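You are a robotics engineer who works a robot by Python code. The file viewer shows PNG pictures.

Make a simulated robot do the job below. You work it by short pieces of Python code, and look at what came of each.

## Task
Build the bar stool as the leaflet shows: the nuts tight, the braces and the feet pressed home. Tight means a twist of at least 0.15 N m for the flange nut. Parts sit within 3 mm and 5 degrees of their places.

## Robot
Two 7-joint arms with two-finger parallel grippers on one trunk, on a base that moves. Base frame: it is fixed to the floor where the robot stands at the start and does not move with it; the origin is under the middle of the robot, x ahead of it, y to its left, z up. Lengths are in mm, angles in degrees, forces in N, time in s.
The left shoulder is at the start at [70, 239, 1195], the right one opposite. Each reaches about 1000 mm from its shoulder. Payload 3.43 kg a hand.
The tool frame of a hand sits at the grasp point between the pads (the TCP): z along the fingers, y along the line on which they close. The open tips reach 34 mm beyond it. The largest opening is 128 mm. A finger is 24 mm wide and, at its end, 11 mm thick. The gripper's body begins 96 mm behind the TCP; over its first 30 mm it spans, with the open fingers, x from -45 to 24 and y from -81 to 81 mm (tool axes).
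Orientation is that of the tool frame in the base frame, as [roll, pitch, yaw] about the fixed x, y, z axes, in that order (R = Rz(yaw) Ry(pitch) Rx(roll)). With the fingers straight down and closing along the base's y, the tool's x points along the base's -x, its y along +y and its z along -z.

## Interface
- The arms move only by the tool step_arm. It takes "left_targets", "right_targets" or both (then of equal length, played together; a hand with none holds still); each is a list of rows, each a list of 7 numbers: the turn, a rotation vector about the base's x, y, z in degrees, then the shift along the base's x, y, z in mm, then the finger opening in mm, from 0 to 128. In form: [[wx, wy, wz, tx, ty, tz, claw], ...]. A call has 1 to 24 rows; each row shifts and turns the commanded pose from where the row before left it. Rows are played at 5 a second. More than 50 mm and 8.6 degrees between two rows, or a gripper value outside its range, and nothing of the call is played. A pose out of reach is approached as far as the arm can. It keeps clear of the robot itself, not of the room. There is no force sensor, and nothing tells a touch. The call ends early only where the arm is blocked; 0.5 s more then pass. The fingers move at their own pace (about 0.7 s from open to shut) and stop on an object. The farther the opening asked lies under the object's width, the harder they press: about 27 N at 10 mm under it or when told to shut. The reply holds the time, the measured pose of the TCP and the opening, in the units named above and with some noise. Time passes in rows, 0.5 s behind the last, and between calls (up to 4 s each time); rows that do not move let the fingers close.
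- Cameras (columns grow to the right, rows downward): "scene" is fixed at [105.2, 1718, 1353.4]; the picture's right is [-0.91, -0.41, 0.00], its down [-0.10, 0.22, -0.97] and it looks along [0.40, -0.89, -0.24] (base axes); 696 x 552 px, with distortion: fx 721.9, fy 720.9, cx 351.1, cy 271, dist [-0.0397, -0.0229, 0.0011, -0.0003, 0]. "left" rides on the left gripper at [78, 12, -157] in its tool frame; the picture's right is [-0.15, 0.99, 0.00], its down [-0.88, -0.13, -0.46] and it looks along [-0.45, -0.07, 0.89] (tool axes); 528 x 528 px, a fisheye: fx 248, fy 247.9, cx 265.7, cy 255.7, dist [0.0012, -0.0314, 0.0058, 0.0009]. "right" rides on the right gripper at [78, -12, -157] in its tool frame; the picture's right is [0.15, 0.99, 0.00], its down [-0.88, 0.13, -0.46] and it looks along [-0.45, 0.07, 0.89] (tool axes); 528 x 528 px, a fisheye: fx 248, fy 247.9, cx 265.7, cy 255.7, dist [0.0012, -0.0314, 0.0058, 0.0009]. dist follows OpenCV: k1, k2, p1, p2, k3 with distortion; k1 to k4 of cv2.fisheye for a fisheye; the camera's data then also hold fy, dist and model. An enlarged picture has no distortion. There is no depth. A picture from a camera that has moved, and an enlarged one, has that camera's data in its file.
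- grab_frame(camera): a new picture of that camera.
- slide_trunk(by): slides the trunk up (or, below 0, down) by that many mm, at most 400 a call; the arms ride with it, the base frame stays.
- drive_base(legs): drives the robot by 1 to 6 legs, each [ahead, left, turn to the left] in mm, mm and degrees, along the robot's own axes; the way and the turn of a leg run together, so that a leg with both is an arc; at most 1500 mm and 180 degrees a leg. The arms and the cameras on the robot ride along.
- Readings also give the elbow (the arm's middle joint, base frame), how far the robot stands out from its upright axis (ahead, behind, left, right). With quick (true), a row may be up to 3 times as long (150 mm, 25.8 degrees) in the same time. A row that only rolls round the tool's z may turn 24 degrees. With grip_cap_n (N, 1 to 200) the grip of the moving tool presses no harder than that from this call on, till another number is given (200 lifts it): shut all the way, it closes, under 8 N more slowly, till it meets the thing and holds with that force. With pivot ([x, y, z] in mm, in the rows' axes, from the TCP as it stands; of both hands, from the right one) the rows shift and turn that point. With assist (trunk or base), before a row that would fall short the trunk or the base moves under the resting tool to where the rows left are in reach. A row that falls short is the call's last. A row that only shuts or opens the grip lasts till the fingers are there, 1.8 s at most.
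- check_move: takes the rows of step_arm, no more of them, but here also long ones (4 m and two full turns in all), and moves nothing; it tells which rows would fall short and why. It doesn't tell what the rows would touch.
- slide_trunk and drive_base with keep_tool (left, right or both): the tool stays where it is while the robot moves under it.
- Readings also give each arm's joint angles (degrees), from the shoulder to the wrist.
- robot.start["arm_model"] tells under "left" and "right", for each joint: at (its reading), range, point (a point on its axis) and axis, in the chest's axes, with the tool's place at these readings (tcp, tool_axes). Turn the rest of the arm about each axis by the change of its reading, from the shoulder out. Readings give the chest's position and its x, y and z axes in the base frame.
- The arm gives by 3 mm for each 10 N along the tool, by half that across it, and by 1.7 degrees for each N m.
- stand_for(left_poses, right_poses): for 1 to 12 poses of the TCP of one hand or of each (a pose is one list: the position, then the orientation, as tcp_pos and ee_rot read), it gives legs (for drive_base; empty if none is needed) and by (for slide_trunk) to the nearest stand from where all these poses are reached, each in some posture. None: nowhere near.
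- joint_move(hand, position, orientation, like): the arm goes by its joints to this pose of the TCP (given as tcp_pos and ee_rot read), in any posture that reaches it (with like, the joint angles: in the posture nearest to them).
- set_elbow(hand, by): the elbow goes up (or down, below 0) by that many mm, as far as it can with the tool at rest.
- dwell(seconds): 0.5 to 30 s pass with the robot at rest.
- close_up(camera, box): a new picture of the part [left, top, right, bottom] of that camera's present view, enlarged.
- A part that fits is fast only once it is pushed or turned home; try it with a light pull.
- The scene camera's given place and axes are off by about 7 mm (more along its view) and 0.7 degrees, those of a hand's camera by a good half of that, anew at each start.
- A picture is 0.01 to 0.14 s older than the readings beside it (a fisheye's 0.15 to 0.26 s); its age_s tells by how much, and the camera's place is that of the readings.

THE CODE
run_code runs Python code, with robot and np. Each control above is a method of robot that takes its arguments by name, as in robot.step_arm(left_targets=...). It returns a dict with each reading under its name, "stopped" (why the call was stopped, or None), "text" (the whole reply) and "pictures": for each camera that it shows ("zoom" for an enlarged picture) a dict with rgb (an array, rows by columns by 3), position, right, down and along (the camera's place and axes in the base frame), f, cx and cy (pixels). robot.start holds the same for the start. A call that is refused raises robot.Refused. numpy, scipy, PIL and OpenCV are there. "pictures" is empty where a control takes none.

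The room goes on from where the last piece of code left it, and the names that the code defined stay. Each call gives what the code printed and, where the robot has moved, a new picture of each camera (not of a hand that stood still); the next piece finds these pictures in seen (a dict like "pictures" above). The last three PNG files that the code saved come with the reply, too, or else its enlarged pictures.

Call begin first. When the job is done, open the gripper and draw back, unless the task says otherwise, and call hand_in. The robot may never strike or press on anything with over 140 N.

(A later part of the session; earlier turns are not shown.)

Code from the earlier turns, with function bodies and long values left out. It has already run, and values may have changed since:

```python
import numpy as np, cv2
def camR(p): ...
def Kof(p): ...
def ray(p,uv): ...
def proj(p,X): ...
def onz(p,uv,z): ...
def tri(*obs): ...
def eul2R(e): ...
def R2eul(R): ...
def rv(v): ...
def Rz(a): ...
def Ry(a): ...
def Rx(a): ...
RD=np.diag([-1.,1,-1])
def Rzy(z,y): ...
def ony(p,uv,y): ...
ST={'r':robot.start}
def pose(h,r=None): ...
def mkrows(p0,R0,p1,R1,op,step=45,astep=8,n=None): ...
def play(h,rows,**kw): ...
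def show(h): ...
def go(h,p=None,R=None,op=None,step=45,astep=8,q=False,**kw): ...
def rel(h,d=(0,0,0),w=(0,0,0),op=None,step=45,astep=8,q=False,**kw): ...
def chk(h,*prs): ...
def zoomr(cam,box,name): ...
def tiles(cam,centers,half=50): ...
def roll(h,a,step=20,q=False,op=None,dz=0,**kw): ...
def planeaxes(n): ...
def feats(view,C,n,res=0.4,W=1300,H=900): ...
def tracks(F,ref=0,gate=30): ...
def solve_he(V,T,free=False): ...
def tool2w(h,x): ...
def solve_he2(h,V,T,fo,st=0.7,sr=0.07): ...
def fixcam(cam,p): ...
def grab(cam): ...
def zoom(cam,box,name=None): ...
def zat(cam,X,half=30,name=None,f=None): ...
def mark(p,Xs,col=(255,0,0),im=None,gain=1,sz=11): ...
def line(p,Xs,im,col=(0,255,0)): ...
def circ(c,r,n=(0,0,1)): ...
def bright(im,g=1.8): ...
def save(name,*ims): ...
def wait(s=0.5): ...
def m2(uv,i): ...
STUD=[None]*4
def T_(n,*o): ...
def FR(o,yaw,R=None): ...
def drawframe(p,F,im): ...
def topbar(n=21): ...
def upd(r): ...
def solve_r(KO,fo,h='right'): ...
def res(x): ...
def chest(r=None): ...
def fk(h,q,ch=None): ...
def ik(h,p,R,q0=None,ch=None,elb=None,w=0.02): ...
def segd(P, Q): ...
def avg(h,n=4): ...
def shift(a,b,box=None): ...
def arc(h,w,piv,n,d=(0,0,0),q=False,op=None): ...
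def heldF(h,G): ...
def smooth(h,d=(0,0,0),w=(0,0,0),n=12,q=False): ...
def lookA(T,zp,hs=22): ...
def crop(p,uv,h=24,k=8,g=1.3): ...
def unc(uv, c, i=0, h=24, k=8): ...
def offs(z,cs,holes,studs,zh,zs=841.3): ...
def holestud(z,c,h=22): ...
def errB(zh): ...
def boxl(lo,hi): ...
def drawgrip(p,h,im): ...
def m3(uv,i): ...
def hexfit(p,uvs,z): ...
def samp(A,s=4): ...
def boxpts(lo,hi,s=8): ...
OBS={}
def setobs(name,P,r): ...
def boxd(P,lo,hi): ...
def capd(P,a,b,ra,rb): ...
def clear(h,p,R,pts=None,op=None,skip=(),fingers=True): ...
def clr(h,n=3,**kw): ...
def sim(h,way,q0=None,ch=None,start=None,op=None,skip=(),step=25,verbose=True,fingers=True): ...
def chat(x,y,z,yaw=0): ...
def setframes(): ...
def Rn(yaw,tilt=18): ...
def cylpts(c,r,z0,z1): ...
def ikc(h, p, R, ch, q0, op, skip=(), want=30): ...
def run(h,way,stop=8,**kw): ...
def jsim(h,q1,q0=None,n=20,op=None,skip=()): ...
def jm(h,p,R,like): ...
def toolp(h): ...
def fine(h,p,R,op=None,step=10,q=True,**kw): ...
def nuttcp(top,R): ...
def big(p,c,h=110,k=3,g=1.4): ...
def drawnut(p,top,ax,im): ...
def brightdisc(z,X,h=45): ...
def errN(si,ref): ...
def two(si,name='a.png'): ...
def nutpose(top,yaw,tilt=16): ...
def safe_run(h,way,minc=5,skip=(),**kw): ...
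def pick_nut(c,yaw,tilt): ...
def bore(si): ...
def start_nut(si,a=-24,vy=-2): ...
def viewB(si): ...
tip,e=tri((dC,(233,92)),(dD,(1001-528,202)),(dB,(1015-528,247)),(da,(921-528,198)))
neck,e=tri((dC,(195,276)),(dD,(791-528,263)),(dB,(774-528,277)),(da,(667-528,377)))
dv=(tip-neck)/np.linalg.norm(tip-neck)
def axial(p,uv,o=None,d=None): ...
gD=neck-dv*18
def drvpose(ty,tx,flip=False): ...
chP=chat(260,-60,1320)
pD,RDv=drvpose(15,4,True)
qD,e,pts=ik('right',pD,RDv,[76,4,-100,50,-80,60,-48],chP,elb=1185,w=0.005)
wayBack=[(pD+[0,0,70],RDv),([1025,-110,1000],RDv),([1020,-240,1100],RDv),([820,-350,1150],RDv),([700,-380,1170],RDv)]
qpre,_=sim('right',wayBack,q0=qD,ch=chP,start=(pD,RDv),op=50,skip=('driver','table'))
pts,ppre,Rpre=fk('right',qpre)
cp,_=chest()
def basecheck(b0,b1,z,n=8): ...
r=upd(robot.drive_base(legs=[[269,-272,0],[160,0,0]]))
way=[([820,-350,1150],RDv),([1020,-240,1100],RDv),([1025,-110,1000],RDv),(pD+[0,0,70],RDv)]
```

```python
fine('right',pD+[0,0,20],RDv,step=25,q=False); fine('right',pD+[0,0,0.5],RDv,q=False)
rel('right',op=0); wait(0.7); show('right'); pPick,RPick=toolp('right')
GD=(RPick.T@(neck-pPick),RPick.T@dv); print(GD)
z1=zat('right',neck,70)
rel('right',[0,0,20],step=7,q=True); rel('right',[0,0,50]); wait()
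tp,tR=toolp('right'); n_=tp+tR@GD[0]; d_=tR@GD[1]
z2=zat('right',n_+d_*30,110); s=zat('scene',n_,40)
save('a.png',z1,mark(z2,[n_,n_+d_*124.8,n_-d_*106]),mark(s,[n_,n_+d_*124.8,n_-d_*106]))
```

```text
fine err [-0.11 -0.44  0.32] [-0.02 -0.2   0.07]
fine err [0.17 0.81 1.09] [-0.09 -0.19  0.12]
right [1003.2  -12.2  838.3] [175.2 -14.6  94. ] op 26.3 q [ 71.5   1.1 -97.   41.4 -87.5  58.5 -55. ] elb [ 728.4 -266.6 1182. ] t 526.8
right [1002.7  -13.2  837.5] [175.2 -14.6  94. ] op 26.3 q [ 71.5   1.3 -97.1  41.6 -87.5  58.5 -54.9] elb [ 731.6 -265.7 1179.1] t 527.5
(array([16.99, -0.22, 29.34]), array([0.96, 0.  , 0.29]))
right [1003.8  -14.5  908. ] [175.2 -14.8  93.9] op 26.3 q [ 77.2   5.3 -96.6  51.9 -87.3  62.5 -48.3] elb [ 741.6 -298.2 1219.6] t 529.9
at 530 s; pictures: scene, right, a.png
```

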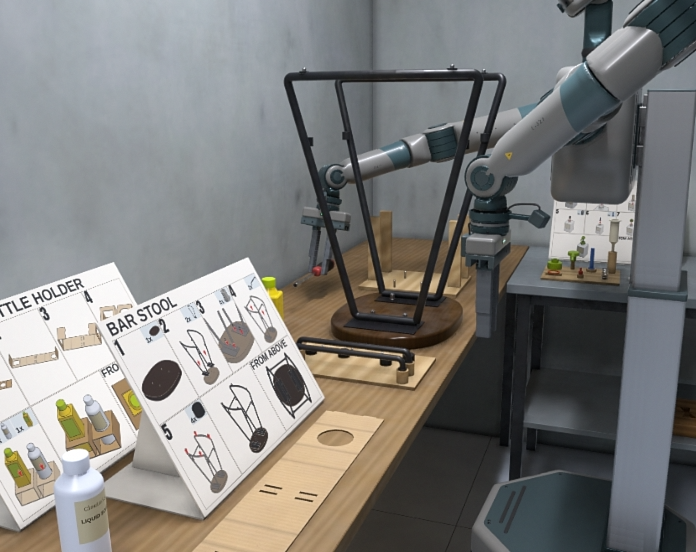

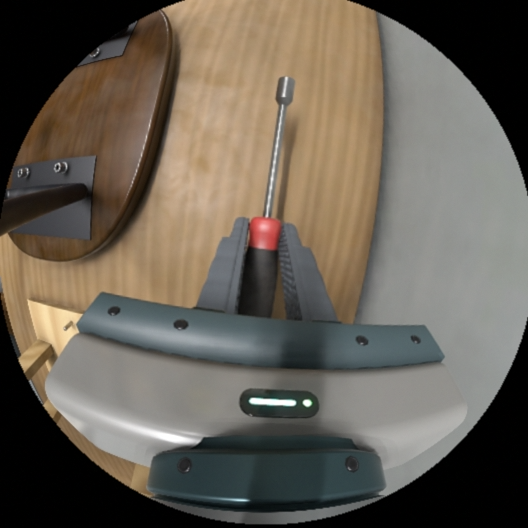

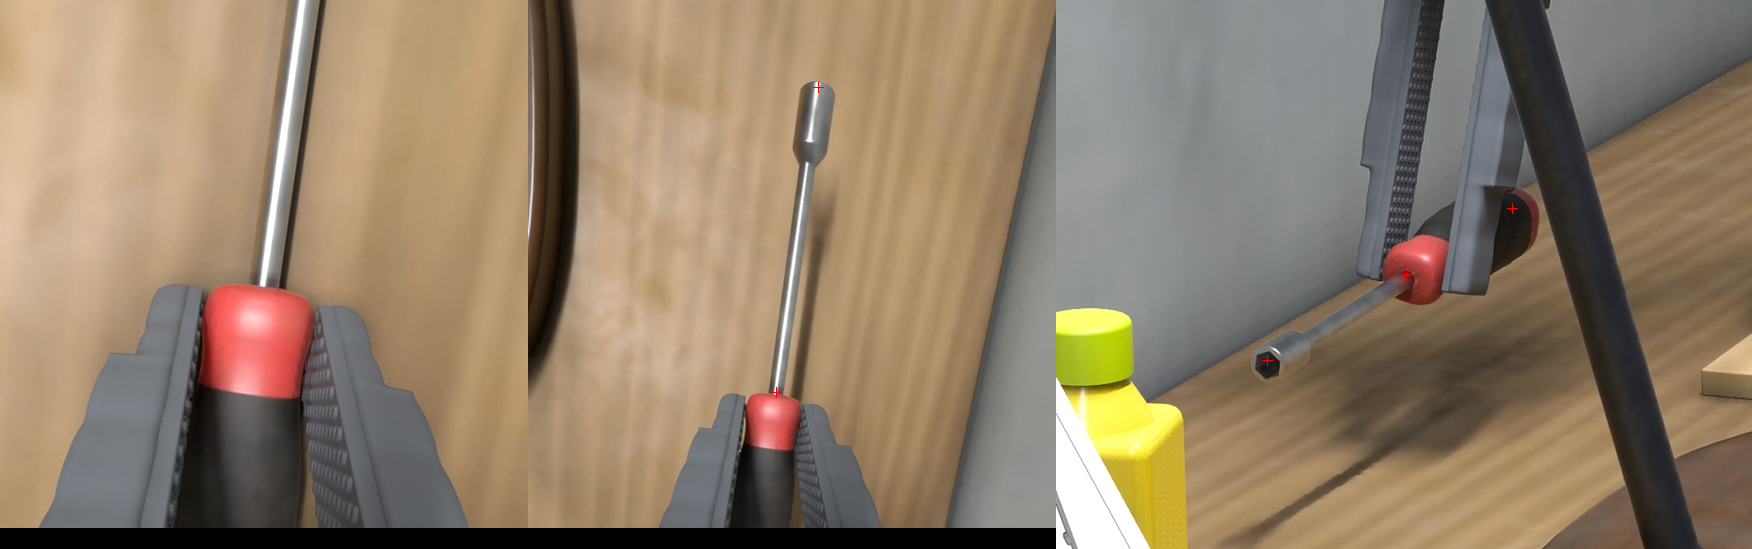

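```python
sk=zat('scene',n_+d_*124.8,20); save('b.png',big(sk,(348,274),60,5,1.5)); SK=(sk,tp,tR)
OBS.pop('driver')
safe_run('right',[([1025,-110,1000],RDv),([1020,-240,1100],RDv),([820,-350,1150],RDv),([700,-380,1170],RDv)])
r=upd(robot.drive_base(legs=[[-170,0,0],[-200,270,0]])); print(r['robot x, y, heading'])
upd(robot.slide_trunk(by=120)); show('right'); show('left'); print(ST['r']['chest position'])
```

```text
[1025. -110. 1000.] err 0.0 (69.0, 'cam', 'Btube') q [ 84.  16. -94.  58. -83.  69. -53.] elb [ 742. -373. 1274.]
[1020. -240. 1100.] err 0.0 (74.9, 'tip-1', 'posts') q [ 91.  29. -91.  65. -79.  78. -59.] elb [ 712. -471. 1328.]
[ 820. -350. 1150.] err 0.0 (77.9, 'tip-1', 'posts') q [ 97.  60. -90. 110. -78.  80. -44.] elb [ 561. -645. 1350.]
[ 700. -380. 1170.] err 0.0 (124.0, 'tip-1', 'posts') q [101.  75. -88. 129. -75.  83. -39.] elb [ 464. -693. 1348.]
at [1024.4 -108.6  998.5] q [ 85.  16. -96.  59. -82.  69. -52.] elb [ 740. -374. 1277.] [(80.7, 'cam', 'Btube'), (90.9, 'bump', 'posts')]
at [1021.  -241.4 1099.8] q [ 92.  30. -92.  66. -78.  78. -58.] elb [ 710. -477. 1332.] [(88.9, 'tip-1', 'posts'), (97.9, 'tip1', 'posts')]
at [ 819.2 -352.6 1155.1] q [100.  61. -93. 110. -76.  80. -44.] elb [ 560. -648. 1356.] [(143.4, 'tip1', 'posts'), (149.6, 'tip-1', 'posts')]
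at [ 701.1 -378.7 1168.9] q [102.  75. -89. 129. -74.  83. -38.] elb [ 464. -694. 1350.] [(128.2, 'tip-1', 'posts'), (129.2, 'tip1', 'posts')]
[-115.7, 219.4, -0.2]
right [ 327.6 -109.8 1287.1] [175.  -14.9  93.7] op 26.3 q [102.2  74.8 -89.2 129.1 -74.2  82.9 -38.1] elb [  91.9 -424.7 1465.9] t 542.3
left [  25.1  817.6 1111. ] [ 179.8   -0.1 -179.5] op 30.0 q [ 52.9 126.5 -95.  132.8  81.3 -49.6   9.1] elb [-230.6  825.2 1569.7] t 542.3
[-117.6, 220.2, 1433.2]
at 542 s; pictures: scene, right, left, b.png
```

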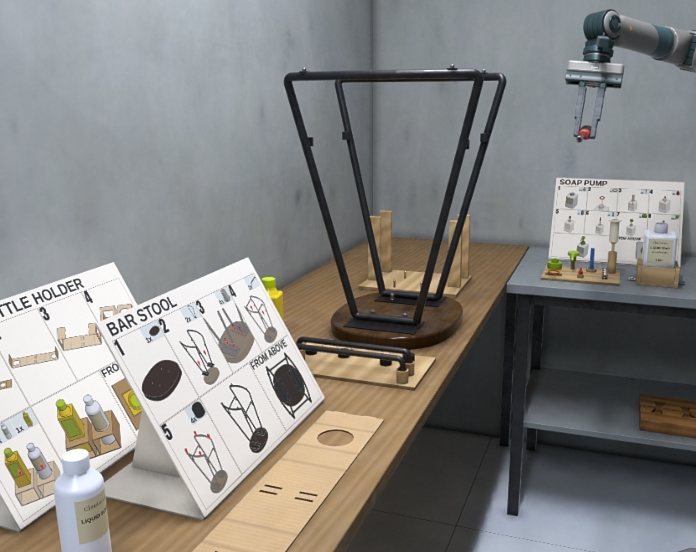

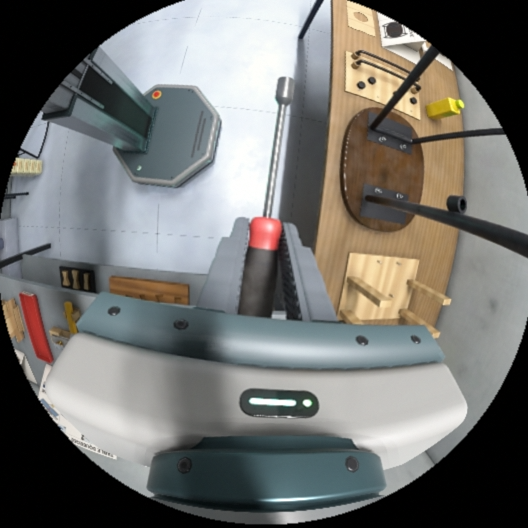

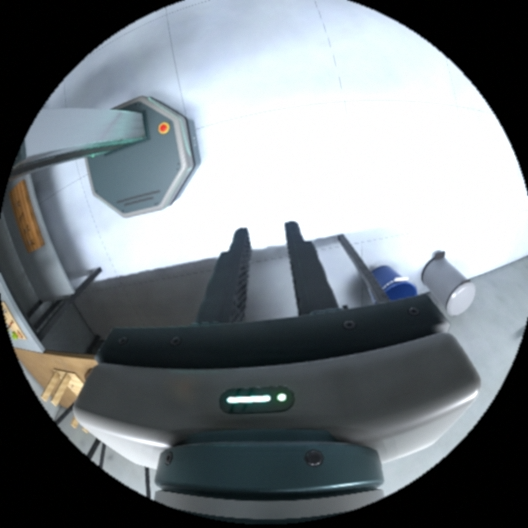

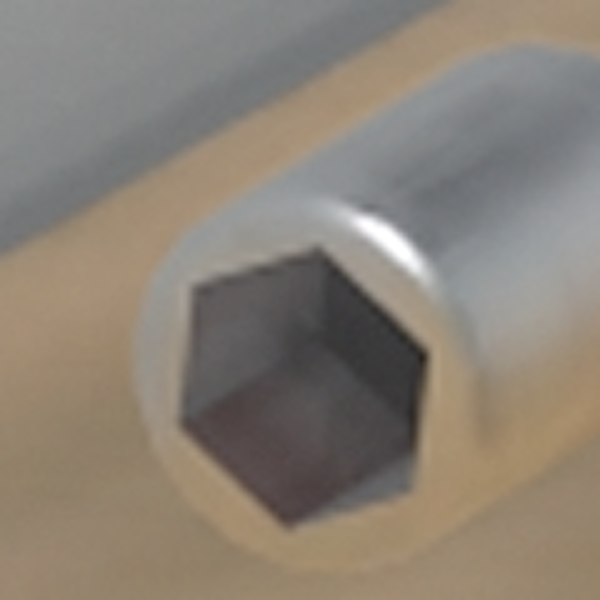

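```python
sk,tp,tR=SK; n_=tp+tR@GD[0]; d_=tR@GD[1]; t_=n_+d_*124.8
def onplane(p,uv,X,n):
    v=np.atleast_2d(ray(p,uv)); o=p['position']; return o+v*(((X-o)@n)/(v@n))[:,None]
P=onplane(sk,[unc(u,(348,274),0,60,5) for u in [(318,247),(429,355),(411,491),(290,527),(181,419),(192,289)]],t_,d_); c=P.mean(0)
e1=tR[:,1]; e2=np.cross(d_,e1); ang=np.arctan2((P-c)@e2,(P-c)@e1); hx=np.degrees(np.angle(np.exp(6j*ang).mean()))/6
print('R',np.linalg.norm(P-c,axis=1),'corner from tool y',hx,'centre off',c-t_)
HEXR=tR.T@(rv(d_*hx)@e1)
print('depth',axial(sk,unc((325,335),(348,274),0,60,5),P[0],d_))
def Rhold(az):
    # right tool frame with driver pointing down, fingers toward azimuth az
    a=np.array([np.cos(np.radians(az)),np.sin(np.radians(az)),0]); d=GD[1]/np.linalg.norm(GD[1]); f=np.array([0,0,1.])-d*d[2]; f/=np.linalg.norm(f)
    return np.c_[[0,0,-1.],a,np.cross([0,0,-1.],a)]@np.c_[d,f,np.cross(d,f)].T
H=np.array([330,220,1060.])
for az in (70,50):
    Rh=Rhold(az); ph=H-Rh@GD[0]; print(az,Rh[:,2])
    way=[([300,-50,1150],Rz(-30)@RD),(ph,Rh)]
    sim('right',way); chk('right',*way)
```

```text
R [5.69 5.64 5.67 5.61 5.49 5.7 ] corner from tool y 24.821559245670613 centre off [ 0.14 -0.06 -2.08]
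depth (np.float64(2.9), np.float64(3.0))
70 [ 0.33  0.9  -0.29]
[ 300.  -50. 1150.] err 0.0 (135.5, 'body', 'Btube') q [  90.   58. -100.  136.  -97.   83.  -72.] elb [ 199. -370. 1429.]
[ 321.79  198.25 1084.68] err 20.4 (140.1, 'elbow', 'sidestuff') q [  40.   51.  -82.  127. -164.   12. -148.] elb [ 144. -332. 1210.]
right hand would fall short: row 2 (row 2: joint 4 at its end (1 is at the shoulder); short by 216.0 mm and 100.0 degrees; another posture of the arm reaches the last pose; with assist the robot looks for a place from which the rows are in reach)
50 [ 0.62  0.73 -0.29]
[ 300.  -50. 1150.] err 0.0 (135.5, 'body', 'Btube') q [  90.   58. -100.  136.  -97.   83.  -72.] elb [ 199. -370. 1429.]
[ 314.84  202.37 1084.68] err 37.1 (160.1, 'elbow', 'sidestuff') q [   0.   32.  -41.  135. -163.   38. -172.] elb [ -27. -230. 1059.]
right hand would fall short: row 2 (row 2: joint 4 at its end (1 is at the shoulder); short by 221.0 mm and 89.0 degrees; another posture of the arm reaches the last pose; with assist the robot looks for a place from which the rows are in reach)
at 542 s; pictures: scene
```

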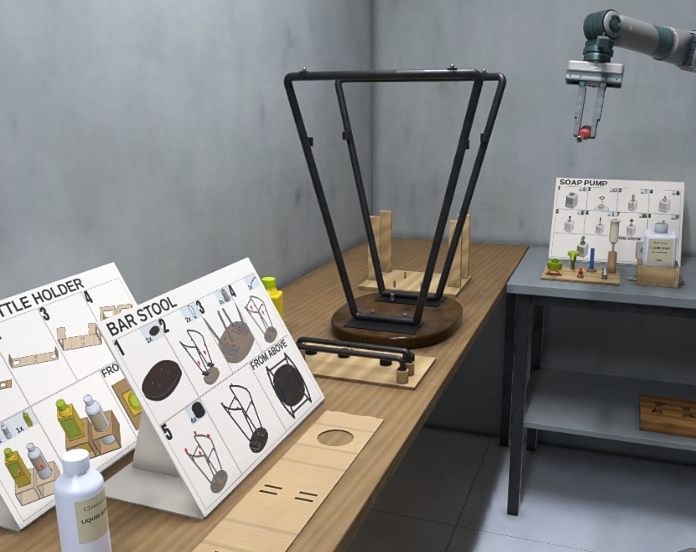

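```python
print('depth',axial(sk,unc((325,335),(348,274),0,60,5),P[4],d_))
def jsimload(h,q1,G,q0=None,n=25):
    q0=np.array(ST['r'][h+'_joint angles'] if q0 is None else q0,float); cp,cR=chest(); m=1e9; mo=1e9; T=[]
    for s in np.linspace(0,1,n):
        pts,t,R=fk(h,q0+(np.array(q1)-q0)*s); X=np.array([t+R@(G[0]+G[1]*k) for k in np.linspace(-106,125,10)]); T.append(X[-1])
        m=min(m,boxd((X-cp)@cR,(-250,-200,-1200),(130,200,150)).min())
        mo=min(mo,min(np.min(np.linalg.norm(P_[:,None]-X[None],axis=2))-r_ for P_,r_ in OBS.values()))
    print('   load: body',round(m),'room',round(mo),np.min(T,0),np.max(T,0))
H=np.array([320,200,1060.])
for az in (60,80):
  Rh=Rhold(az); ph=H-Rh@GD[0]
  for seed in ([40,50,-80,125,-45,-30,90],[40,50,-80,125,135,30,-90],[30,40,-70,125,20,-20,30]):
    q,e,pts=ik('right',ph,Rh,seed); print(az,q,round(e,1),pts[3]); jsim('right',q); jsimload('right',q,GD)
```

```text
depth (np.float64(-12.1), np.float64(0.2))
60 [ 47.67  52.39 -98.07 133.   -31.72 -27.06  80.04] 0.0 [ 156.76 -341.01 1236.93]
jsim (114.3, 'cam', 'Btube') tcp range [ 296.35 -110.51 1084.67] [ 322.13  181.68 1288.76] elbow range [  87.41 -426.31 1236.93] [ 169.14 -341.01 1464.13]
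   load: body 202 room 106 [318.47  38.44 935.  ] [ 437.46  200.01 1269.14]
60 [ 47.68  52.39 -98.08 133.01 148.3   27.07 -99.97] 0.0 [ 156.79 -341.02 1236.98]
jsim (116.3, 'cam', 'Btube') tcp range [ 176.4  -110.51 1084.67] [ 396.05  180.01 1449.88] elbow range [  87.41 -426.31 1236.98] [ 169.15 -341.02 1464.13]
   load: body 123 room 63 [172.21  38.44 935.  ] [ 529.43  200.01 1546.81]
60 [ 20.33  49.58 -63.72 133.01  10.98 -22.86  29.16] 0.0 [  65.66 -328.28 1157.07]
jsim (120.7, 'cam', 'Btube') tcp range [ 271.56 -110.51 1084.68] [ 335.37  180.48 1288.76] elbow range [  65.66 -426.31 1157.07] [ 150.69 -328.28 1464.13]
   load: body 190 room 78 [309.68  38.44 935.  ] [ 455.81  229.41 1335.99]
80 [ 53.98  53.55 -96.04 122.42 -43.45   4.22  93.97] 0.0 [ 172.55 -346.71 1265.84]
jsim (89.3, 'cam', 'Btube') tcp range [ 313.2  -110.51 1084.68] [ 322.2   177.16 1288.76] elbow range [  87.41 -426.31 1265.84] [ 175.82 -346.71 1464.13]
   load: body 217 room 127 [318.47  38.44 935.  ] [ 441.91  200.01 1261.44]
80 [ 54.01  53.55 -96.08 122.43 136.55  -4.2  -86.02] 0.0 [ 172.62 -346.71 1265.93]
jsim (69.3, 'cam', 'Btube') tcp range [ 232.35 -110.51 1084.68] [ 428.34  177.16 1417.28] elbow range [  87.41 -426.31 1265.93] [ 175.87 -346.71 1464.13]
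   load: body 187 room 65 [231.82  38.44 935.  ] [ 569.18  200.01 1512.83]
80 [ 22.84  48.3  -54.77 122.45  91.8  -28.13 -48.9 ] 0.1 [  83.54 -323.29 1159.79]
jsim (65.0, 'cam', 'Btube') tcp range [ 269.16 -110.51 1084.69] [ 434.69  177.17 1394.52] elbow range [  83.54 -426.31 1159.79] [ 157.49 -323.29 1464.13]
   load: body 224 room 57 [273.93  38.44 935.  ] [ 576.5   199.97 1486.02]
at 542 s; pictures: none, as the robot has not moved
```

```python
Rh=Rhold(60); ph=H-Rh@GD[0]
jm('right',ph,Rh,[47.67,52.39,-98.07,133.,-31.72,-27.06,80.04])
RL=Rz(-120)@RD; pl=np.array([300,420,1260.])
q,e,pts=ik('left',pl,RL,[100,70,-85,125,90,-100,-70]); print(q,e,pts[3]); jsim('left',q)
sim('left',[(H+[0,0,190],RL),(H+[0,0,79],RL)],q0=q,start=(pl,RL))
```

```text
right [ 308.2  180.9 1086.2] [-179.3   73.4 -119.2] op 26.2 q [ 44.   52.9 -94.2 133.7 -28.8 -26.3  75.4] elb [ 148.4 -339.  1227.3] t 550.4
[ 97.08  48.2  -86.61 136.18  99.65 -92.53 -31.57] 0.008442743647779895 [ 258.56  755.01 1475.64]
jsim (189.2, 'body', 'Atube') tcp range [  22.14  420.   1091.23] [ 300.    816.82 1260.  ] elbow range [-232.86  755.01 1414.95] [ 258.56  887.45 1570.19]
[ 320.  200. 1250.] err 0.0 (101.5, 'cam', 'Atube') q [ 96.  15. -88. 119.  97. -90. -16.] elb [ 371.  534. 1483.]
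[ 320.  200. 1139.] err 0.0 (101.5, 'cam', 'Atube') q [ 87.  14. -97. 119.  84. -85. -15.] elb [ 373.  532. 1410.]
at 550 s; pictures: scene, right
```

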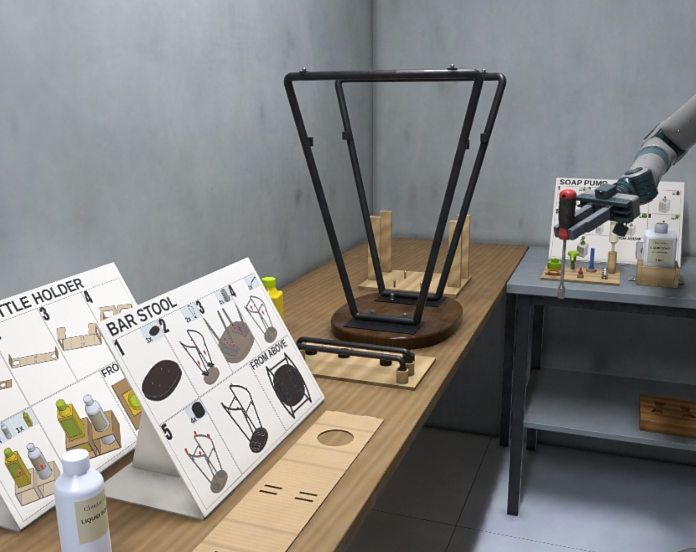

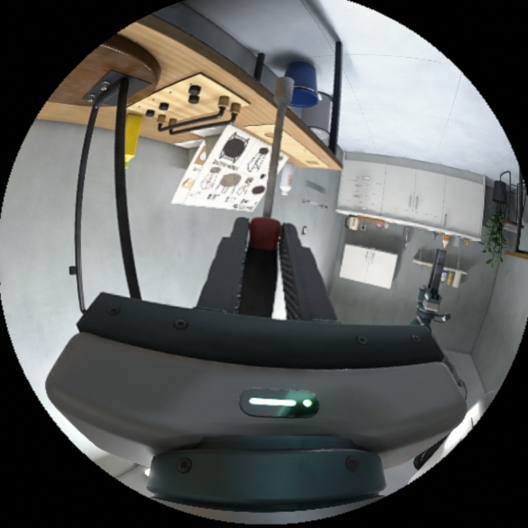

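```python
jm('left',pl,RL,q)
tp,tR=toolp('right'); n_=tp+tR@GD[0]; d_=tR@GD[1]; print(n_,d_)
run('left',[(n_+[0,0,200],RL),(n_+[0,0,160],RL)],op=55); wait()
def drawdrv(p,n_,d_,im):
    for s,r in [(-90,16),(-60,16),(-8,14),(30,3.5),(90,3.5),(105,7.5),(124.8,7.5)]: line(p,circ(n_+d_*s,r,d_),im)
    return im
z=zat('left',n_-d_*50,50); s=zat('scene',n_,50)
save('a.png',drawdrv(z,n_,d_,bright(z['rgb'],1.4)),drawdrv(s,n_,d_,bright(s['rgb'],1.4)))
```

```text
left [ 299.9  419.8 1260.3] [179.9   0.1  59.9] op 30.0 q [ 96.8  48.3 -84.8 137.1 100.4 -93.5 -30.7] elb [ 257.3  753.6 1471.2] t 555.4
[ 319.4   198.21 1060.74] [-0. -0. -1.]
at [ 317.5  198.1 1261.1] q [ 96.  14. -86. 120.  97. -92. -14.] elb [ 371.  531. 1487.] [(104.2, 'cam', 'Atube'), (119.4, 'body', 'Atube')]
at [ 319.2  199.6 1220.9] q [ 92.  14. -89. 120.  92. -90. -14.] elb [ 376.  536. 1459.] [(101.6, 'cam', 'Atube'), (120.0, 'body', 'Atube')]
at 559 s; pictures: scene, left, a.png
```

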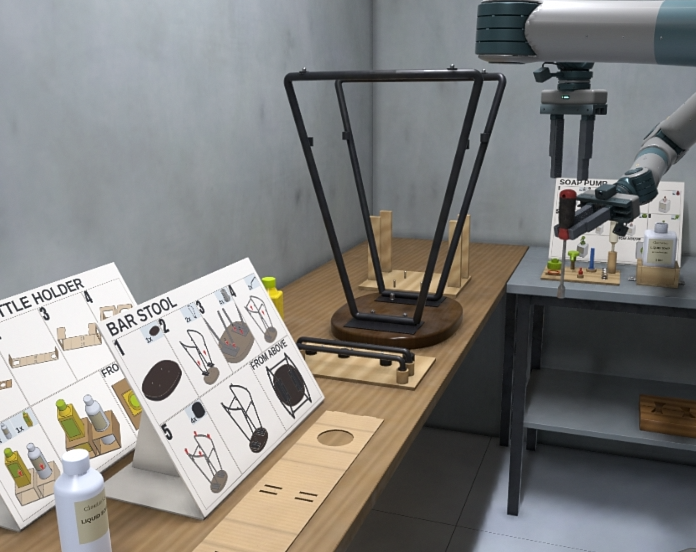

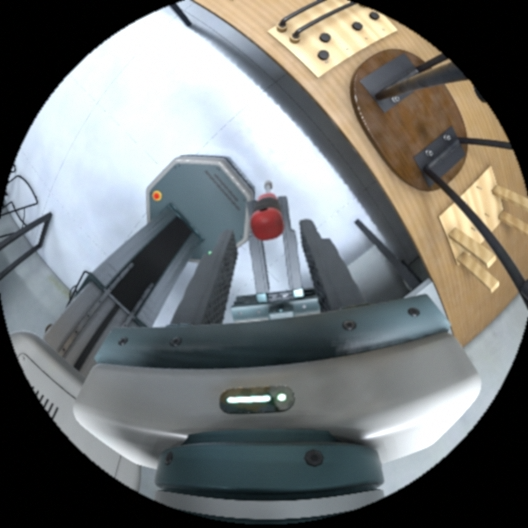

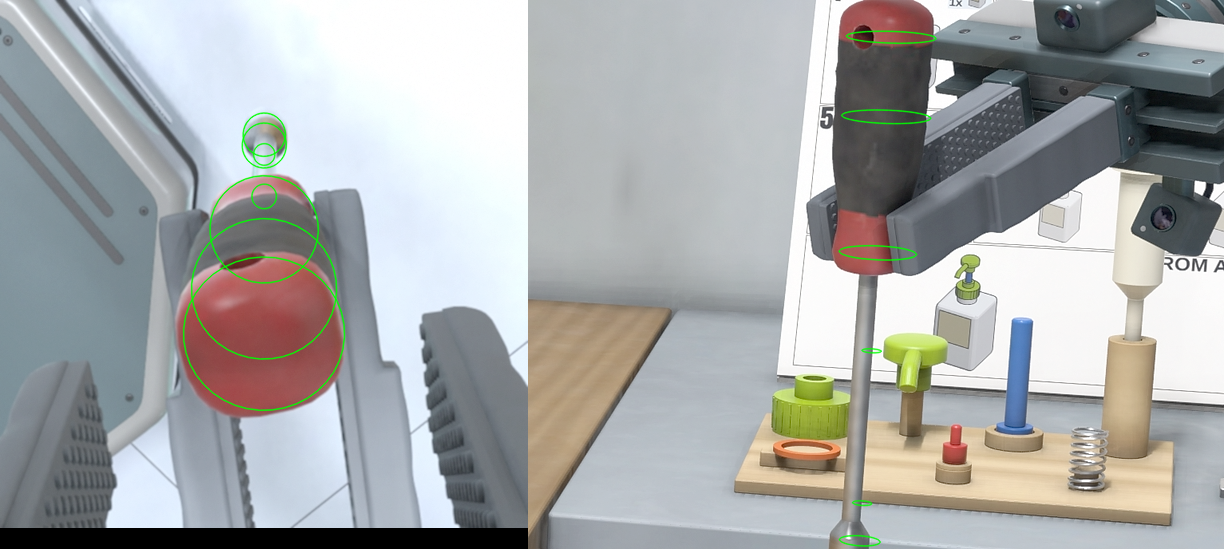

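```python
RLh=Rzy(d_,-tR[:,1]); print(R2eul(RLh),R2eul(RL))
if RLh[:,0]@RL[:,0]<0: RLh=Rzy(d_,tR[:,1])
fine('left',n_-d_*100,RLh,step=30,q=False); e=fine('left',n_-d_*79,RLh,q=False)
if np.linalg.norm(e[:2])>0.8: fine('left',n_-d_*79,RLh,q=False)
rel('left',op=0); wait(0.7); show('left')
lp,lR=toolp('left'); tp,tR=toolp('right'); n_=tp+tR@GD[0]; d_=tR@GD[1]
GL=(lR.T@(n_-lp),lR.T@d_); HEXL=lR.T@tR@HEXR; print(GL,HEXL); REL=(lR.T@(tp-lp),lR.T@tR)
rel('right',op=50); wait()
f_=np.array([np.cos(np.radians(60)),np.sin(np.radians(60)),0]); rel('right',-f_*70-[0,0,10]); wait()
lp,lR=toolp('left'); n_=lp+lR@GL[0]; d_=lR@GL[1]
z=zat('left',n_+d_*110,25); o=zat('right',n_+d_*60,90)
save('a.png',drawdrv(z,n_,d_,bright(z['rgb'],1.4)),drawdrv(o,n_,d_,bright(o['rgb'],1.4)))
```

```text
[179.99   0.04  60.04] [180.   0.  60.]
fine err [ 1.49  0.83 -0.14] [-0.15 -0.01  0.31]
fine err [ 0.02 -1.96 -1.92] [-0.02  0.07 -0.1 ]
fine err [0.32 1.37 0.7 ] [-0.1  -0.1  -0.06]
left [ 319.8  199.2 1140.6] [179.9  -0.1  59.9] op 32.2 q [ 85.1  14.4 -95.3 119.6  82.3 -86.8 -14.3] elb [ 374.6  530.6 1402.1] t 564.7
left [ 319.8  199.1 1140.5] [179.9  -0.1  59.9] op 32.2 q [ 85.1  14.4 -95.3 119.6  82.3 -86.8 -14.3] elb [ 374.6  530.6 1402.1] t 565.4
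(array([-0.75,  0.59, 79.6 ]), array([-0., -0.,  1.])) [ 0.42 -0.91 -0.  ]
right [ 308.   180.3 1084.3] [ 179.8   73.4 -120.1] op 50.0 q [ 43.1  52.5 -94.1 133.2 -30.  -26.3  76. ] elb [ 145.3 -340.3 1230.2] t 566.9
right [ 272.4  122.8 1073.3] [ 179.9   73.4 -119.9] op 50.0 q [ 30.8  62.  -85.7 134.8 -41.  -18.   81.1] elb [  67.3 -385.5 1246. ] t 568.6
at 569 s; pictures: scene, right, left, a.png
```

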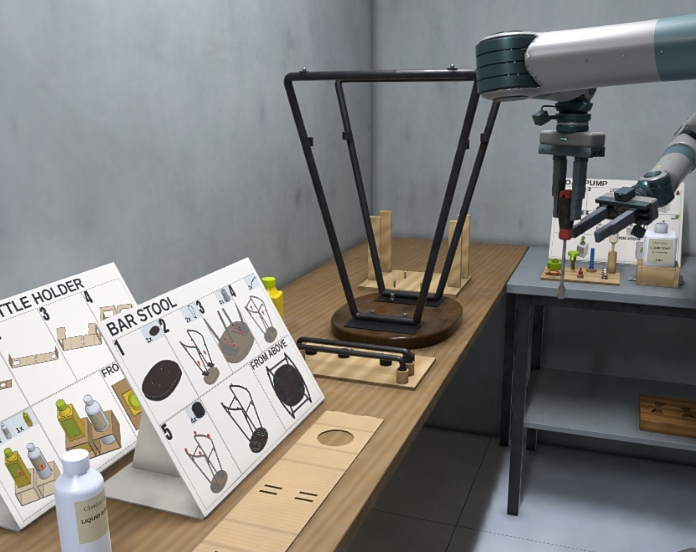

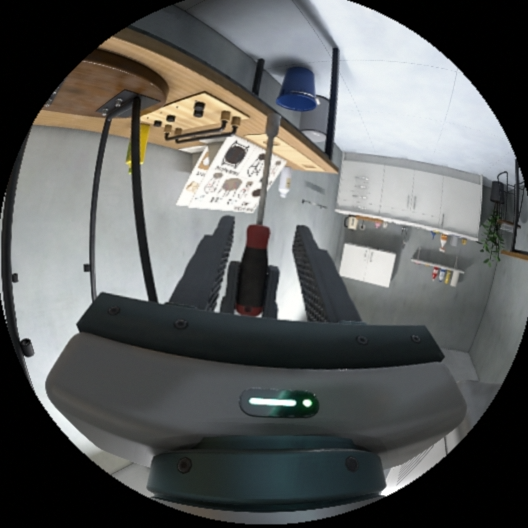

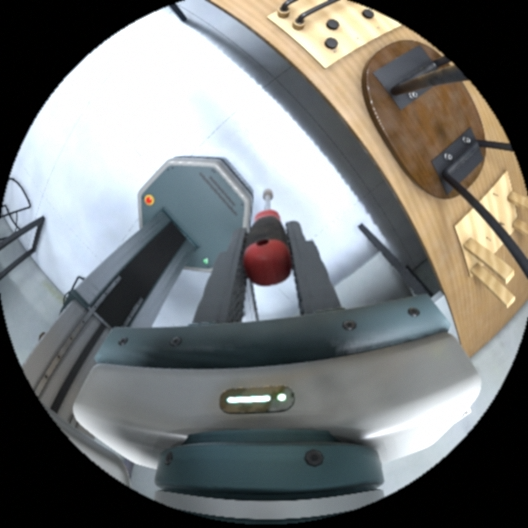

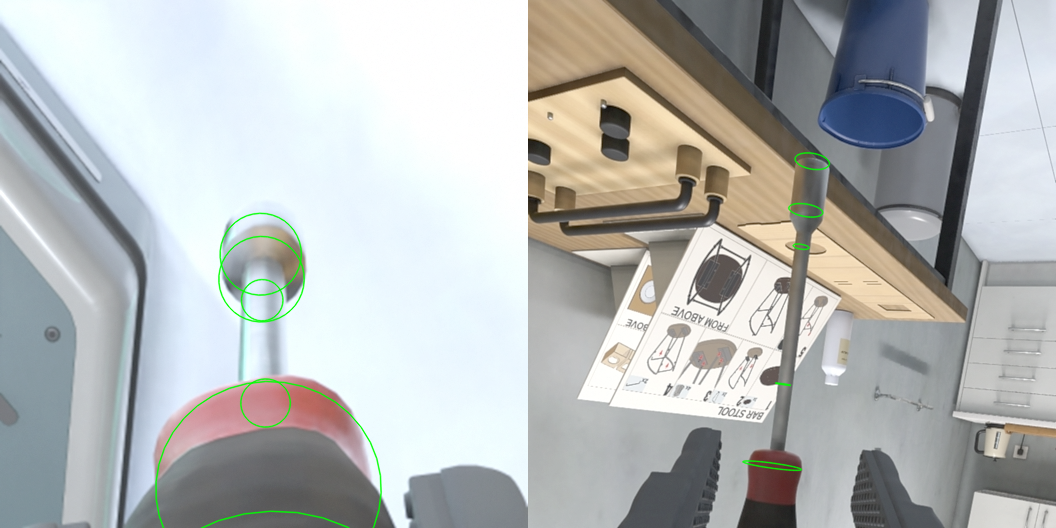

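```python
rel('right',-f_*30-[0,0,80],op=100); rel('left',[0,0,90]); wait()
lp,lR=toolp('left'); n_=lp+lR@GL[0]; d_=lR@GL[1]; t_=n_+d_*124.8
o=zat('right',t_,20); z=zat('left',t_,20)
save('a.png',big(o,(264,264),80,4,1.6),big(z,(264,264),80,4,0.7))
```

```text
right [257.1  93.9 993. ] [-179.5   73.2 -119.4] op 100.4 q [  1.4  57.5 -57.2 123.  -70.1  -1.  100. ] elb [ -25.4 -363.7 1189.7] t 570.8
left [ 321.4  198.3 1228.2] [-179.9   -0.1   59.9] op 32.2 q [ 92.8  14.4 -89.  119.9  93.  -90.2 -14.5] elb [ 375.   530.7 1463.3] t 571.9
at 572 s; pictures: scene, right, left, a.png
```

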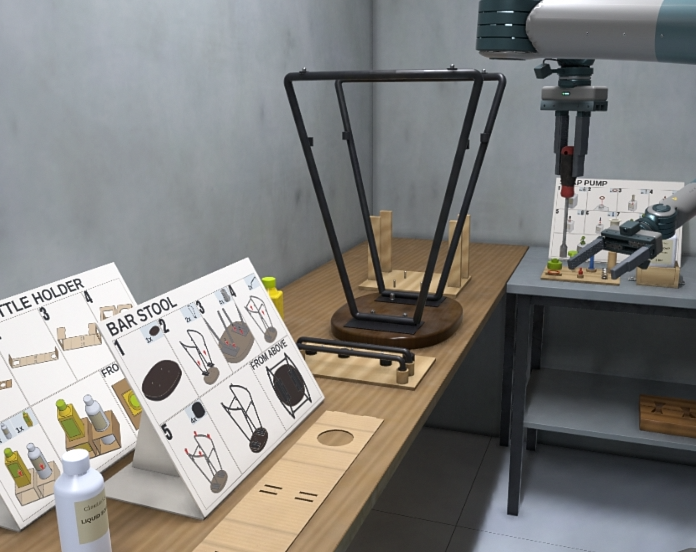

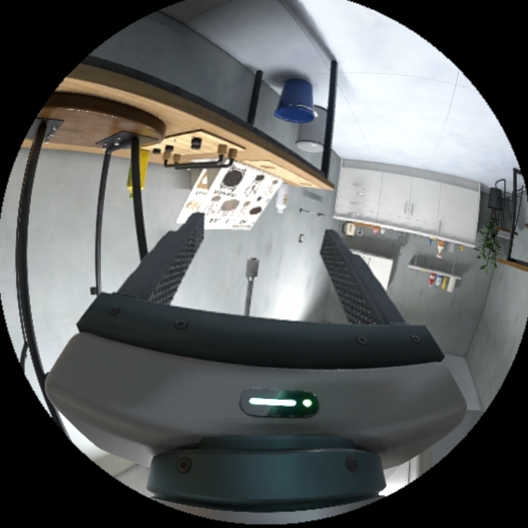

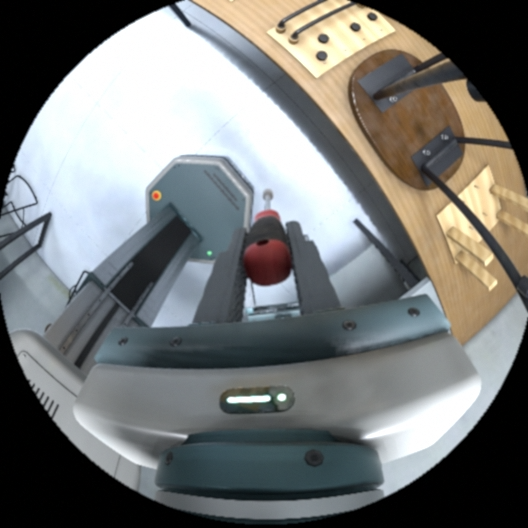

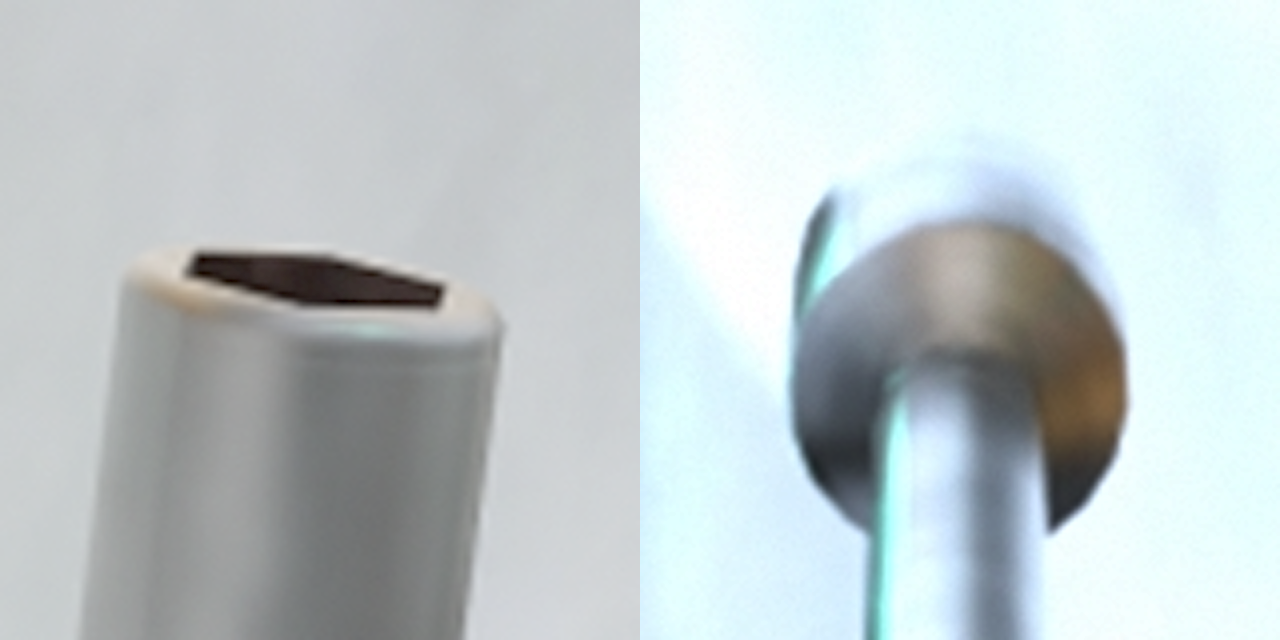

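```python
uvs=[unc(u,(264,264),0,80,4) for u in [(196,251),(330,254),(447,287),(440,310),(300,306),(184,275)]]
cone=unc((960,385),(264,264),1,80,4)
# tip centre: right ray + left ray (cone base circle centre ~ 20 mm above the tip)
cc=np.mean(uvs,0); 
Xc=onplane(z,cone,t_-d_*20,d_)[0]; print('cone centre in tool',lR.T@(Xc-lp))
X,e=tri((o,cc),(z,proj(z,Xc+d_*20))); print(X-t_,e, lR.T@(X-lp))
P=onplane(o,uvs,X,d_); c=P.mean(0); L=(P-c)@lR; ang=np.arctan2(L[:,1],L[:,0]); print(np.linalg.norm(L,axis=1),np.degrees(np.angle(np.exp(6j*ang).mean()))/6, np.degrees(np.arctan2(HEXL[1],HEXL[0]))+60)
print('outer dia',387/4/o['f']*((X-o['position'])@o['along']), 337/4/z['f']*((Xc-z['position'])@z['along']))
```

```text
cone centre in tool [  1.49   0.91 184.4 ]
[ 1.78  1.48 -0.78] [0.02 0.02] [  1.31   0.82 205.19]
[5.49 5.75 5.5  5.52 5.51 5.6 ] -4.614378609999888 -5.284138223192457
outer dia 14.929515319608825 14.740319152636904
at 572 s; pictures: none, as the robot has not moved
```

```python
TIP=np.array([1.4,0.85,205.0]); HEXA=-5.0
upd(robot.slide_trunk(by=15))
b=np.array(ST['r']['robot x, y, heading']); off=np.array([251-b[0],223-b[1],0]); print(off)
Rw2=Rzy([0.72,0.2,-0.62],[-0.2,0.72,0])
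wR=[(np.array([520,45,915])-off,Rw2)]; wL=[([290,380,1200],Rz(-100)@RD),(np.array([630,480,1130])-off,Rz(-86)@RD)]
sim('right',wR); chk('right',*wR); sim('left',wL); chk('left',*wL)
```

```text
[366.7   3.7   0. ]
[153.3  41.3 915. ] err 0.0 (146.1, 'elbow', 'sidestuff') q [-10.  49. -73. 130. -47. -63.  79.] elb [ -91. -327. 1152.]
every row is in reach
[ 290.  380. 1200.] err 0.0 (110.5, 'body', 'Atube') q [ 89.  42. -93. 138.  87. -88.  -4.] elb [ 292.  718. 1448.]
[ 263.3  476.3 1130. ] err 0.0 (202.2, 'body', 'Atube') q [ 80.  59. -98. 142.  74. -84.  -2.] elb [ 197.  805. 1411.]
every row is in reach
at 573 s; pictures: scene, right, left
```

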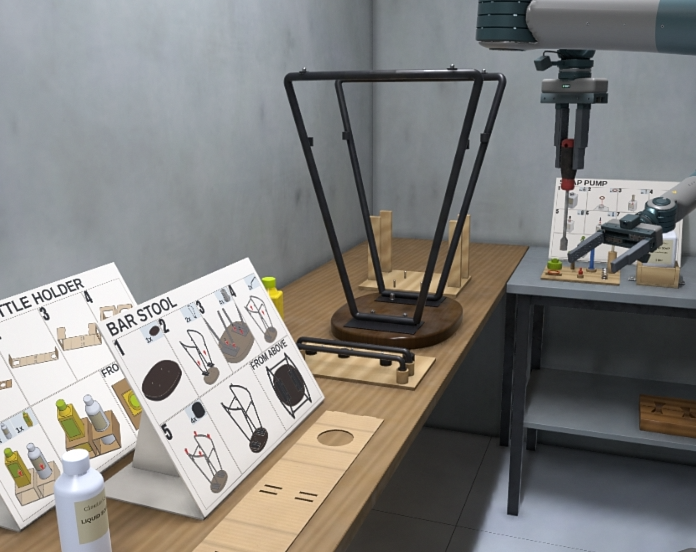

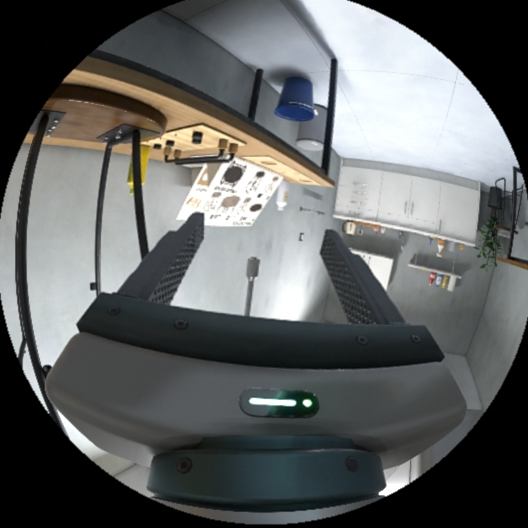

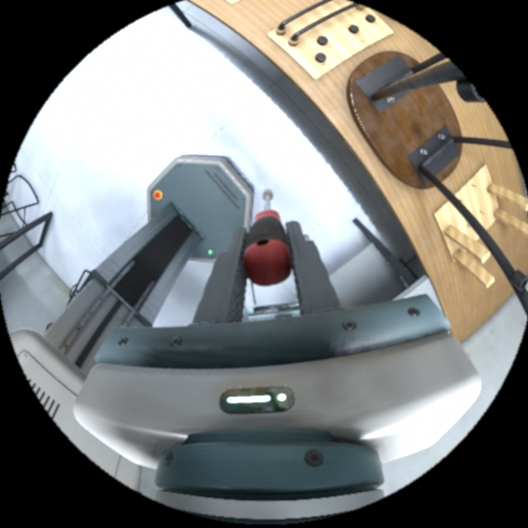

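```python
run('right',wR,op=128); run('left',[([290,380,1200],Rz(-100)@RD),(np.array([660,480,1130])-off,Rz(-86)@RD)])
for zt in (1380,):
  for bx,by in [(251,223),(265,190)]:
    ch=chat(bx,by,zt); print(zt,bx,by)
    for si in range(4):
        p=STUD[si]+[0,0,200]
        for el in (1210,1270,1320):
            q,e,pts=ik('left',p,Rz(-86)@RD,[70,10,-90,100,80,-95,0],ch,elb=el,w=0.005)
            print(si,el,round(e,1),np.round(q),[c for c in clear('left',p,Rz(-86)@RD,pts,op=32) if c[1] in ('fore','elbow','upper','wrist')][0], min(clear('left',p,Rz(a)@RD,None,op=32)[0] for a in range(0,360,10)) if el==1210 else '')
```

```text
at [153.6  43.4 917.1] q [ -6.  50. -78. 130. -48. -66.  82.] elb [ -73. -328. 1154.] [(192.9, 'elbow', 'sidestuff'), (204.9, 'upper', 'sidestuff')]
at [ 292.   382.3 1200.2] q [ 88.  42. -92. 139.  86. -89.  -3.] elb [ 292.  720. 1441.] [(178.6, 'body', 'Atube'), (195.2, 'bump', 'Atube')]
at [ 289.3  474.6 1126.1] q [ 80.  57. -97. 138.  75. -84.  -4.] elb [ 209.  800. 1408.] [(255.7, 'wrist', 'Atube'), (263.7, 'fore', 'Atube')]
1380 251 223
0 1210 0.0 [  66.   11.  -81.  116.   70. -103.   15.] (84.1, 'wrist', 'Asock') (20.1, 'cam', 'Atube')
0 1270 0.0 [ 75.  12. -91. 116.  75. -93.  18.] (66.8, 'fore', 'Atube') 
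0 1320 0.0 [ 83.  11. -99. 116.  79. -84.  20.] (46.1, 'fore', 'Atube') 
1 1210 0.0 [  65.   12.  -76.  104.   68. -104.    1.] (84.3, 'wrist', 'Asock') (19.2, 'cam', 'Atube')
1 1270 0.0 [ 75.  13. -87. 104.  75. -93.   4.] (66.8, 'fore', 'Atube') 
1 1320 0.0 [ 82.  13. -97. 104.  81. -84.   6.] (47.2, 'fore', 'Atube') 
2 1210 0.0 [  65.  -10.  -80.   93.   65. -104.   11.] (84.2, 'wrist', 'Bsock') (19.3, 'cam', 'Btube')
2 1270 0.0 [ 75.  -9. -90.  93.  75. -93.  15.] (57.4, 'elbow', 'Atube') 
2 1320 0.0 [ 82.  -9. -98.  93.  82. -83.  17.] (11.1, 'elbow', 'Atube') 
3 1210 0.0 [  65.  -10.  -74.   80.   61. -104.   -3.] (84.4, 'wrist', 'Bsock') (20.2, 'cam', 'Btube')
3 1270 0.0 [ 74.  -8. -87.  80.  74. -93.   2.] (59.0, 'elbow', 'Atube') 
3 1320 0.0 [ 82.  -8. -97.  80.  83. -83.   4.] (14.7, 'elbow', 'Atube') 
1380 265 190
0 1210 0.0 [  65.   15.  -81.  122.   70. -103.   16.] (84.1, 'wrist', 'Asock') (20.1, 'cam', 'Atube')
0 1270 0.0 [ 75.  16. -92. 122.  75. -93.  20.] (66.8, 'fore', 'Atube') 
0 1320 0.0 [  82.   15. -100.  122.   78.  -84.   22.] (45.9, 'fore', 'Atube') 
1 1210 0.0 [  65.   16.  -76.  110.   69. -104.    2.] (84.3, 'wrist', 'Asock') (19.2, 'cam', 'Atube')
1 1270 0.0 [ 74.  17. -88. 110.  75. -93.   6.] (66.9, 'fore', 'Atube') 
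1 1320 0.0 [ 82.  17. -97. 110.  80. -84.   8.] (47.2, 'fore', 'Atube') 
2 1210 0.0 [  66.   -5.  -82.  100.   67. -104.   15.] (82.5, 'upper', 'Atube') (19.3, 'cam', 'Btube')
2 1270 0.0 [ 75.  -5. -91. 100.  75. -93.  19.] (55.8, 'upper', 'Atube') 
2 1320 0.0 [ 82.  -5. -99. 100.  81. -84.  21.] (9.4, 'elbow', 'Atube') 
3 1210 0.0 [  65.   -5.  -76.   89.   64. -104.    1.] (84.0, 'fore', 'Atube') (20.2, 'cam', 'Btube')
3 1270 0.0 [ 75.  -3. -88.  89.  75. -93.   5.] (59.7, 'upper', 'Atube') 
3 1320 0.0 [ 82.  -4. -97.  89.  82. -83.   7.] (15.7, 'elbow', 'Atube')
at 580 s; pictures: scene, right, left
```

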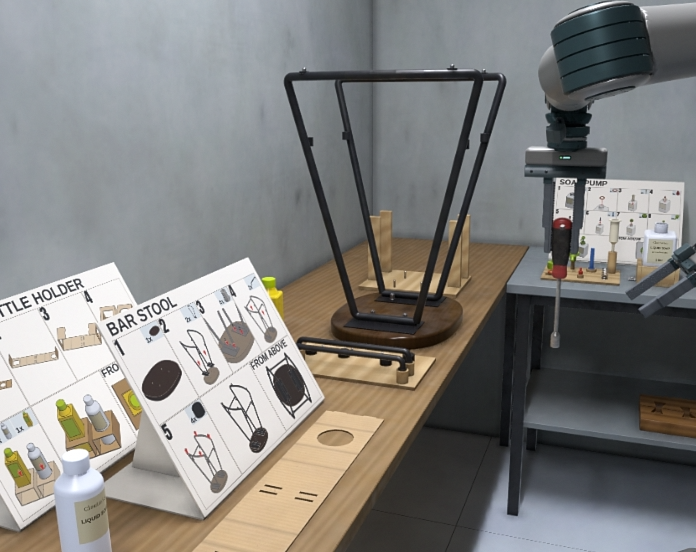

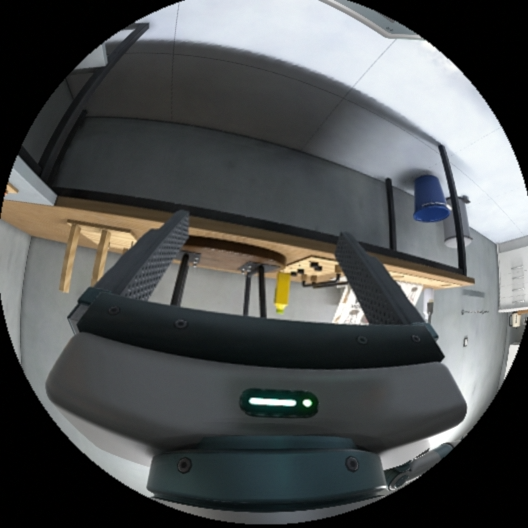

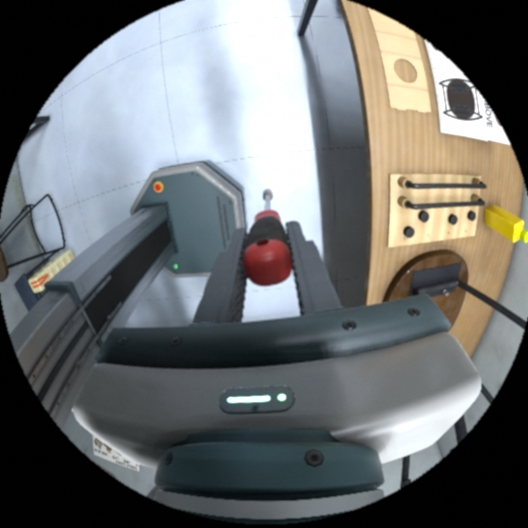

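```python
upd(robot.slide_trunk(by=1385-chest()[0][2],keep_tool='both')); show('left'); show('right')
upd(robot.set_elbow(hand='left',by=float(1290-ST['r']['left_elbow'][2]))); show('left')
b=np.array(ST['r']['robot x, y, heading']); basecheck(b[:2],(251,215),chest()[0][2],5)
```

```text
left [ 288.9  475.4 1128. ] [-179.9    0.1   94.1] op 32.2 q [ 88.8  57.8 -93.1 139.7  86.5 -87.9  -3.8] elb [ 208.1  803.6 1378.7] t 581.5
right [153.9  42.7 916.6] [-179.9   50.5 -164.5] op 128.1 q [ -5.1  52.1 -78.4 142.6 -44.2 -73.1  74.8] elb [ -65.2 -341.2 1100.9] t 581.5
left [ 289.1  475.  1127.7] [-179.8    0.1   94.1] op 32.2 q [  64.7   55.   -63.9  139.6   84.4 -104.    -5.1] elb [ 201.7  789.4 1286.1] t 583.0
[-116.  219.] [(256.2, 'wrist', 'Atube'), (174.2, 'elbow', 'sidestuff')]
[-24. 218.] [(201.9, 'wrist', 'Atube'), (123.4, 'elbow', 'sidestuff')]
[ 68. 217.] [(160.8, 'wrist', 'Atube'), (108.1, 'elbow', 'sidestuff')]
[159. 216.] [(129.2, 'wrist', 'Atube'), (106.9, 'elbow', 'sidestuff')]
[251. 215.] [(109.2, 'wrist', 'Atube'), (57.2, 'tip-1', 'Btube')]
at 583 s; pictures: scene
```

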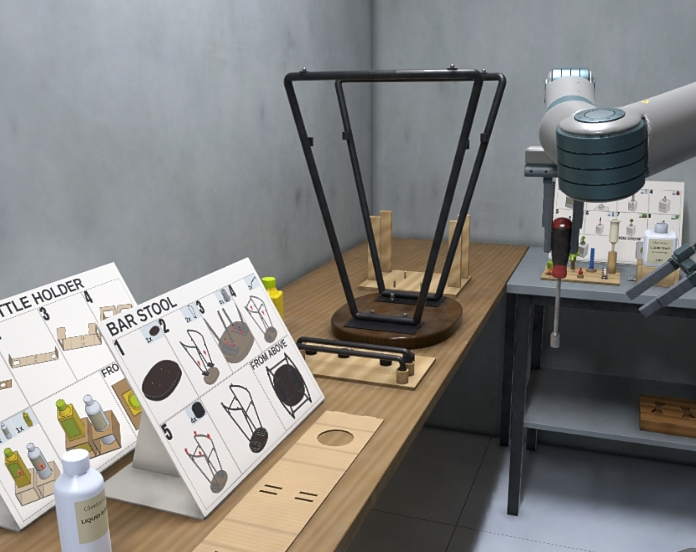

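```python
r=upd(robot.drive_base(legs=[[367,-4,0]])); print(r['robot x, y, heading']); show('left'); show('right'); print(clr('left'),clr('right'))
Rv=Rz(-86)@RD
wL=[([700,385,1075],Rv),([712,350,1055],Rv),([716,262,1058],Rv),([716,245,1073],Rv),([716,170,1073],Rv)]
sim('left',wL); chk('left',*wL)
```

```text
[250.6, 213.7, -0.1]
left [ 656.7  469.2 1127.5] [-179.9    0.1   94. ] op 32.2 q [  64.7   55.   -63.9  139.7   84.4 -104.    -5.1] elb [ 576.1  785.1 1287.7] t 586.4
right [520.5  39.7 917.7] [-179.9   50.5 -164.7] op 128.1 q [ -5.1  51.9 -78.4 142.1 -44.3 -72.8  75.1] elb [ 299.1 -341.6 1101.2] t 586.4
[(107.9, 'wrist', 'Atube'), (115.9, 'fore', 'Atube'), (118.9, 'neck', 'Atube')] [(58.1, 'tip-1', 'Btube'), (71.3, 'fin-1', 'Btube'), (82.6, 'tip-1', 'seat')]
[ 700.  385. 1075.] err 0.0 (56.0, 'wrist', 'Atube') q [  62.   41.  -70.  129.   75. -104.   -3.] elb [ 629.  708. 1240.]
[ 712.  350. 1055.] err 0.0 (54.8, 'wrist', 'Atube') q [  62.   35.  -72.  125.   71. -103.   -2.] elb [ 646.  675. 1224.]
[ 716.  262. 1058.] err 0.0 (47.1, 'wrist', 'Atube') q [  63.   23.  -74.  119.   70. -106.    4.] elb [ 685.  589. 1214.]
[ 716.  245. 1073.] err 0.0 (49.7, 'fore', 'Atube') q [  65.   20.  -73.  118.   72. -107.    6.] elb [ 694.  571. 1221.]
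[ 716.  170. 1073.] err 0.0 (55.3, 'fore', 'Atube') q [  66.   10.  -75.  110.   70. -107.    8.] elb [ 710.  496. 1221.]
every row is in reach
at 586 s; pictures: scene, right, left
```

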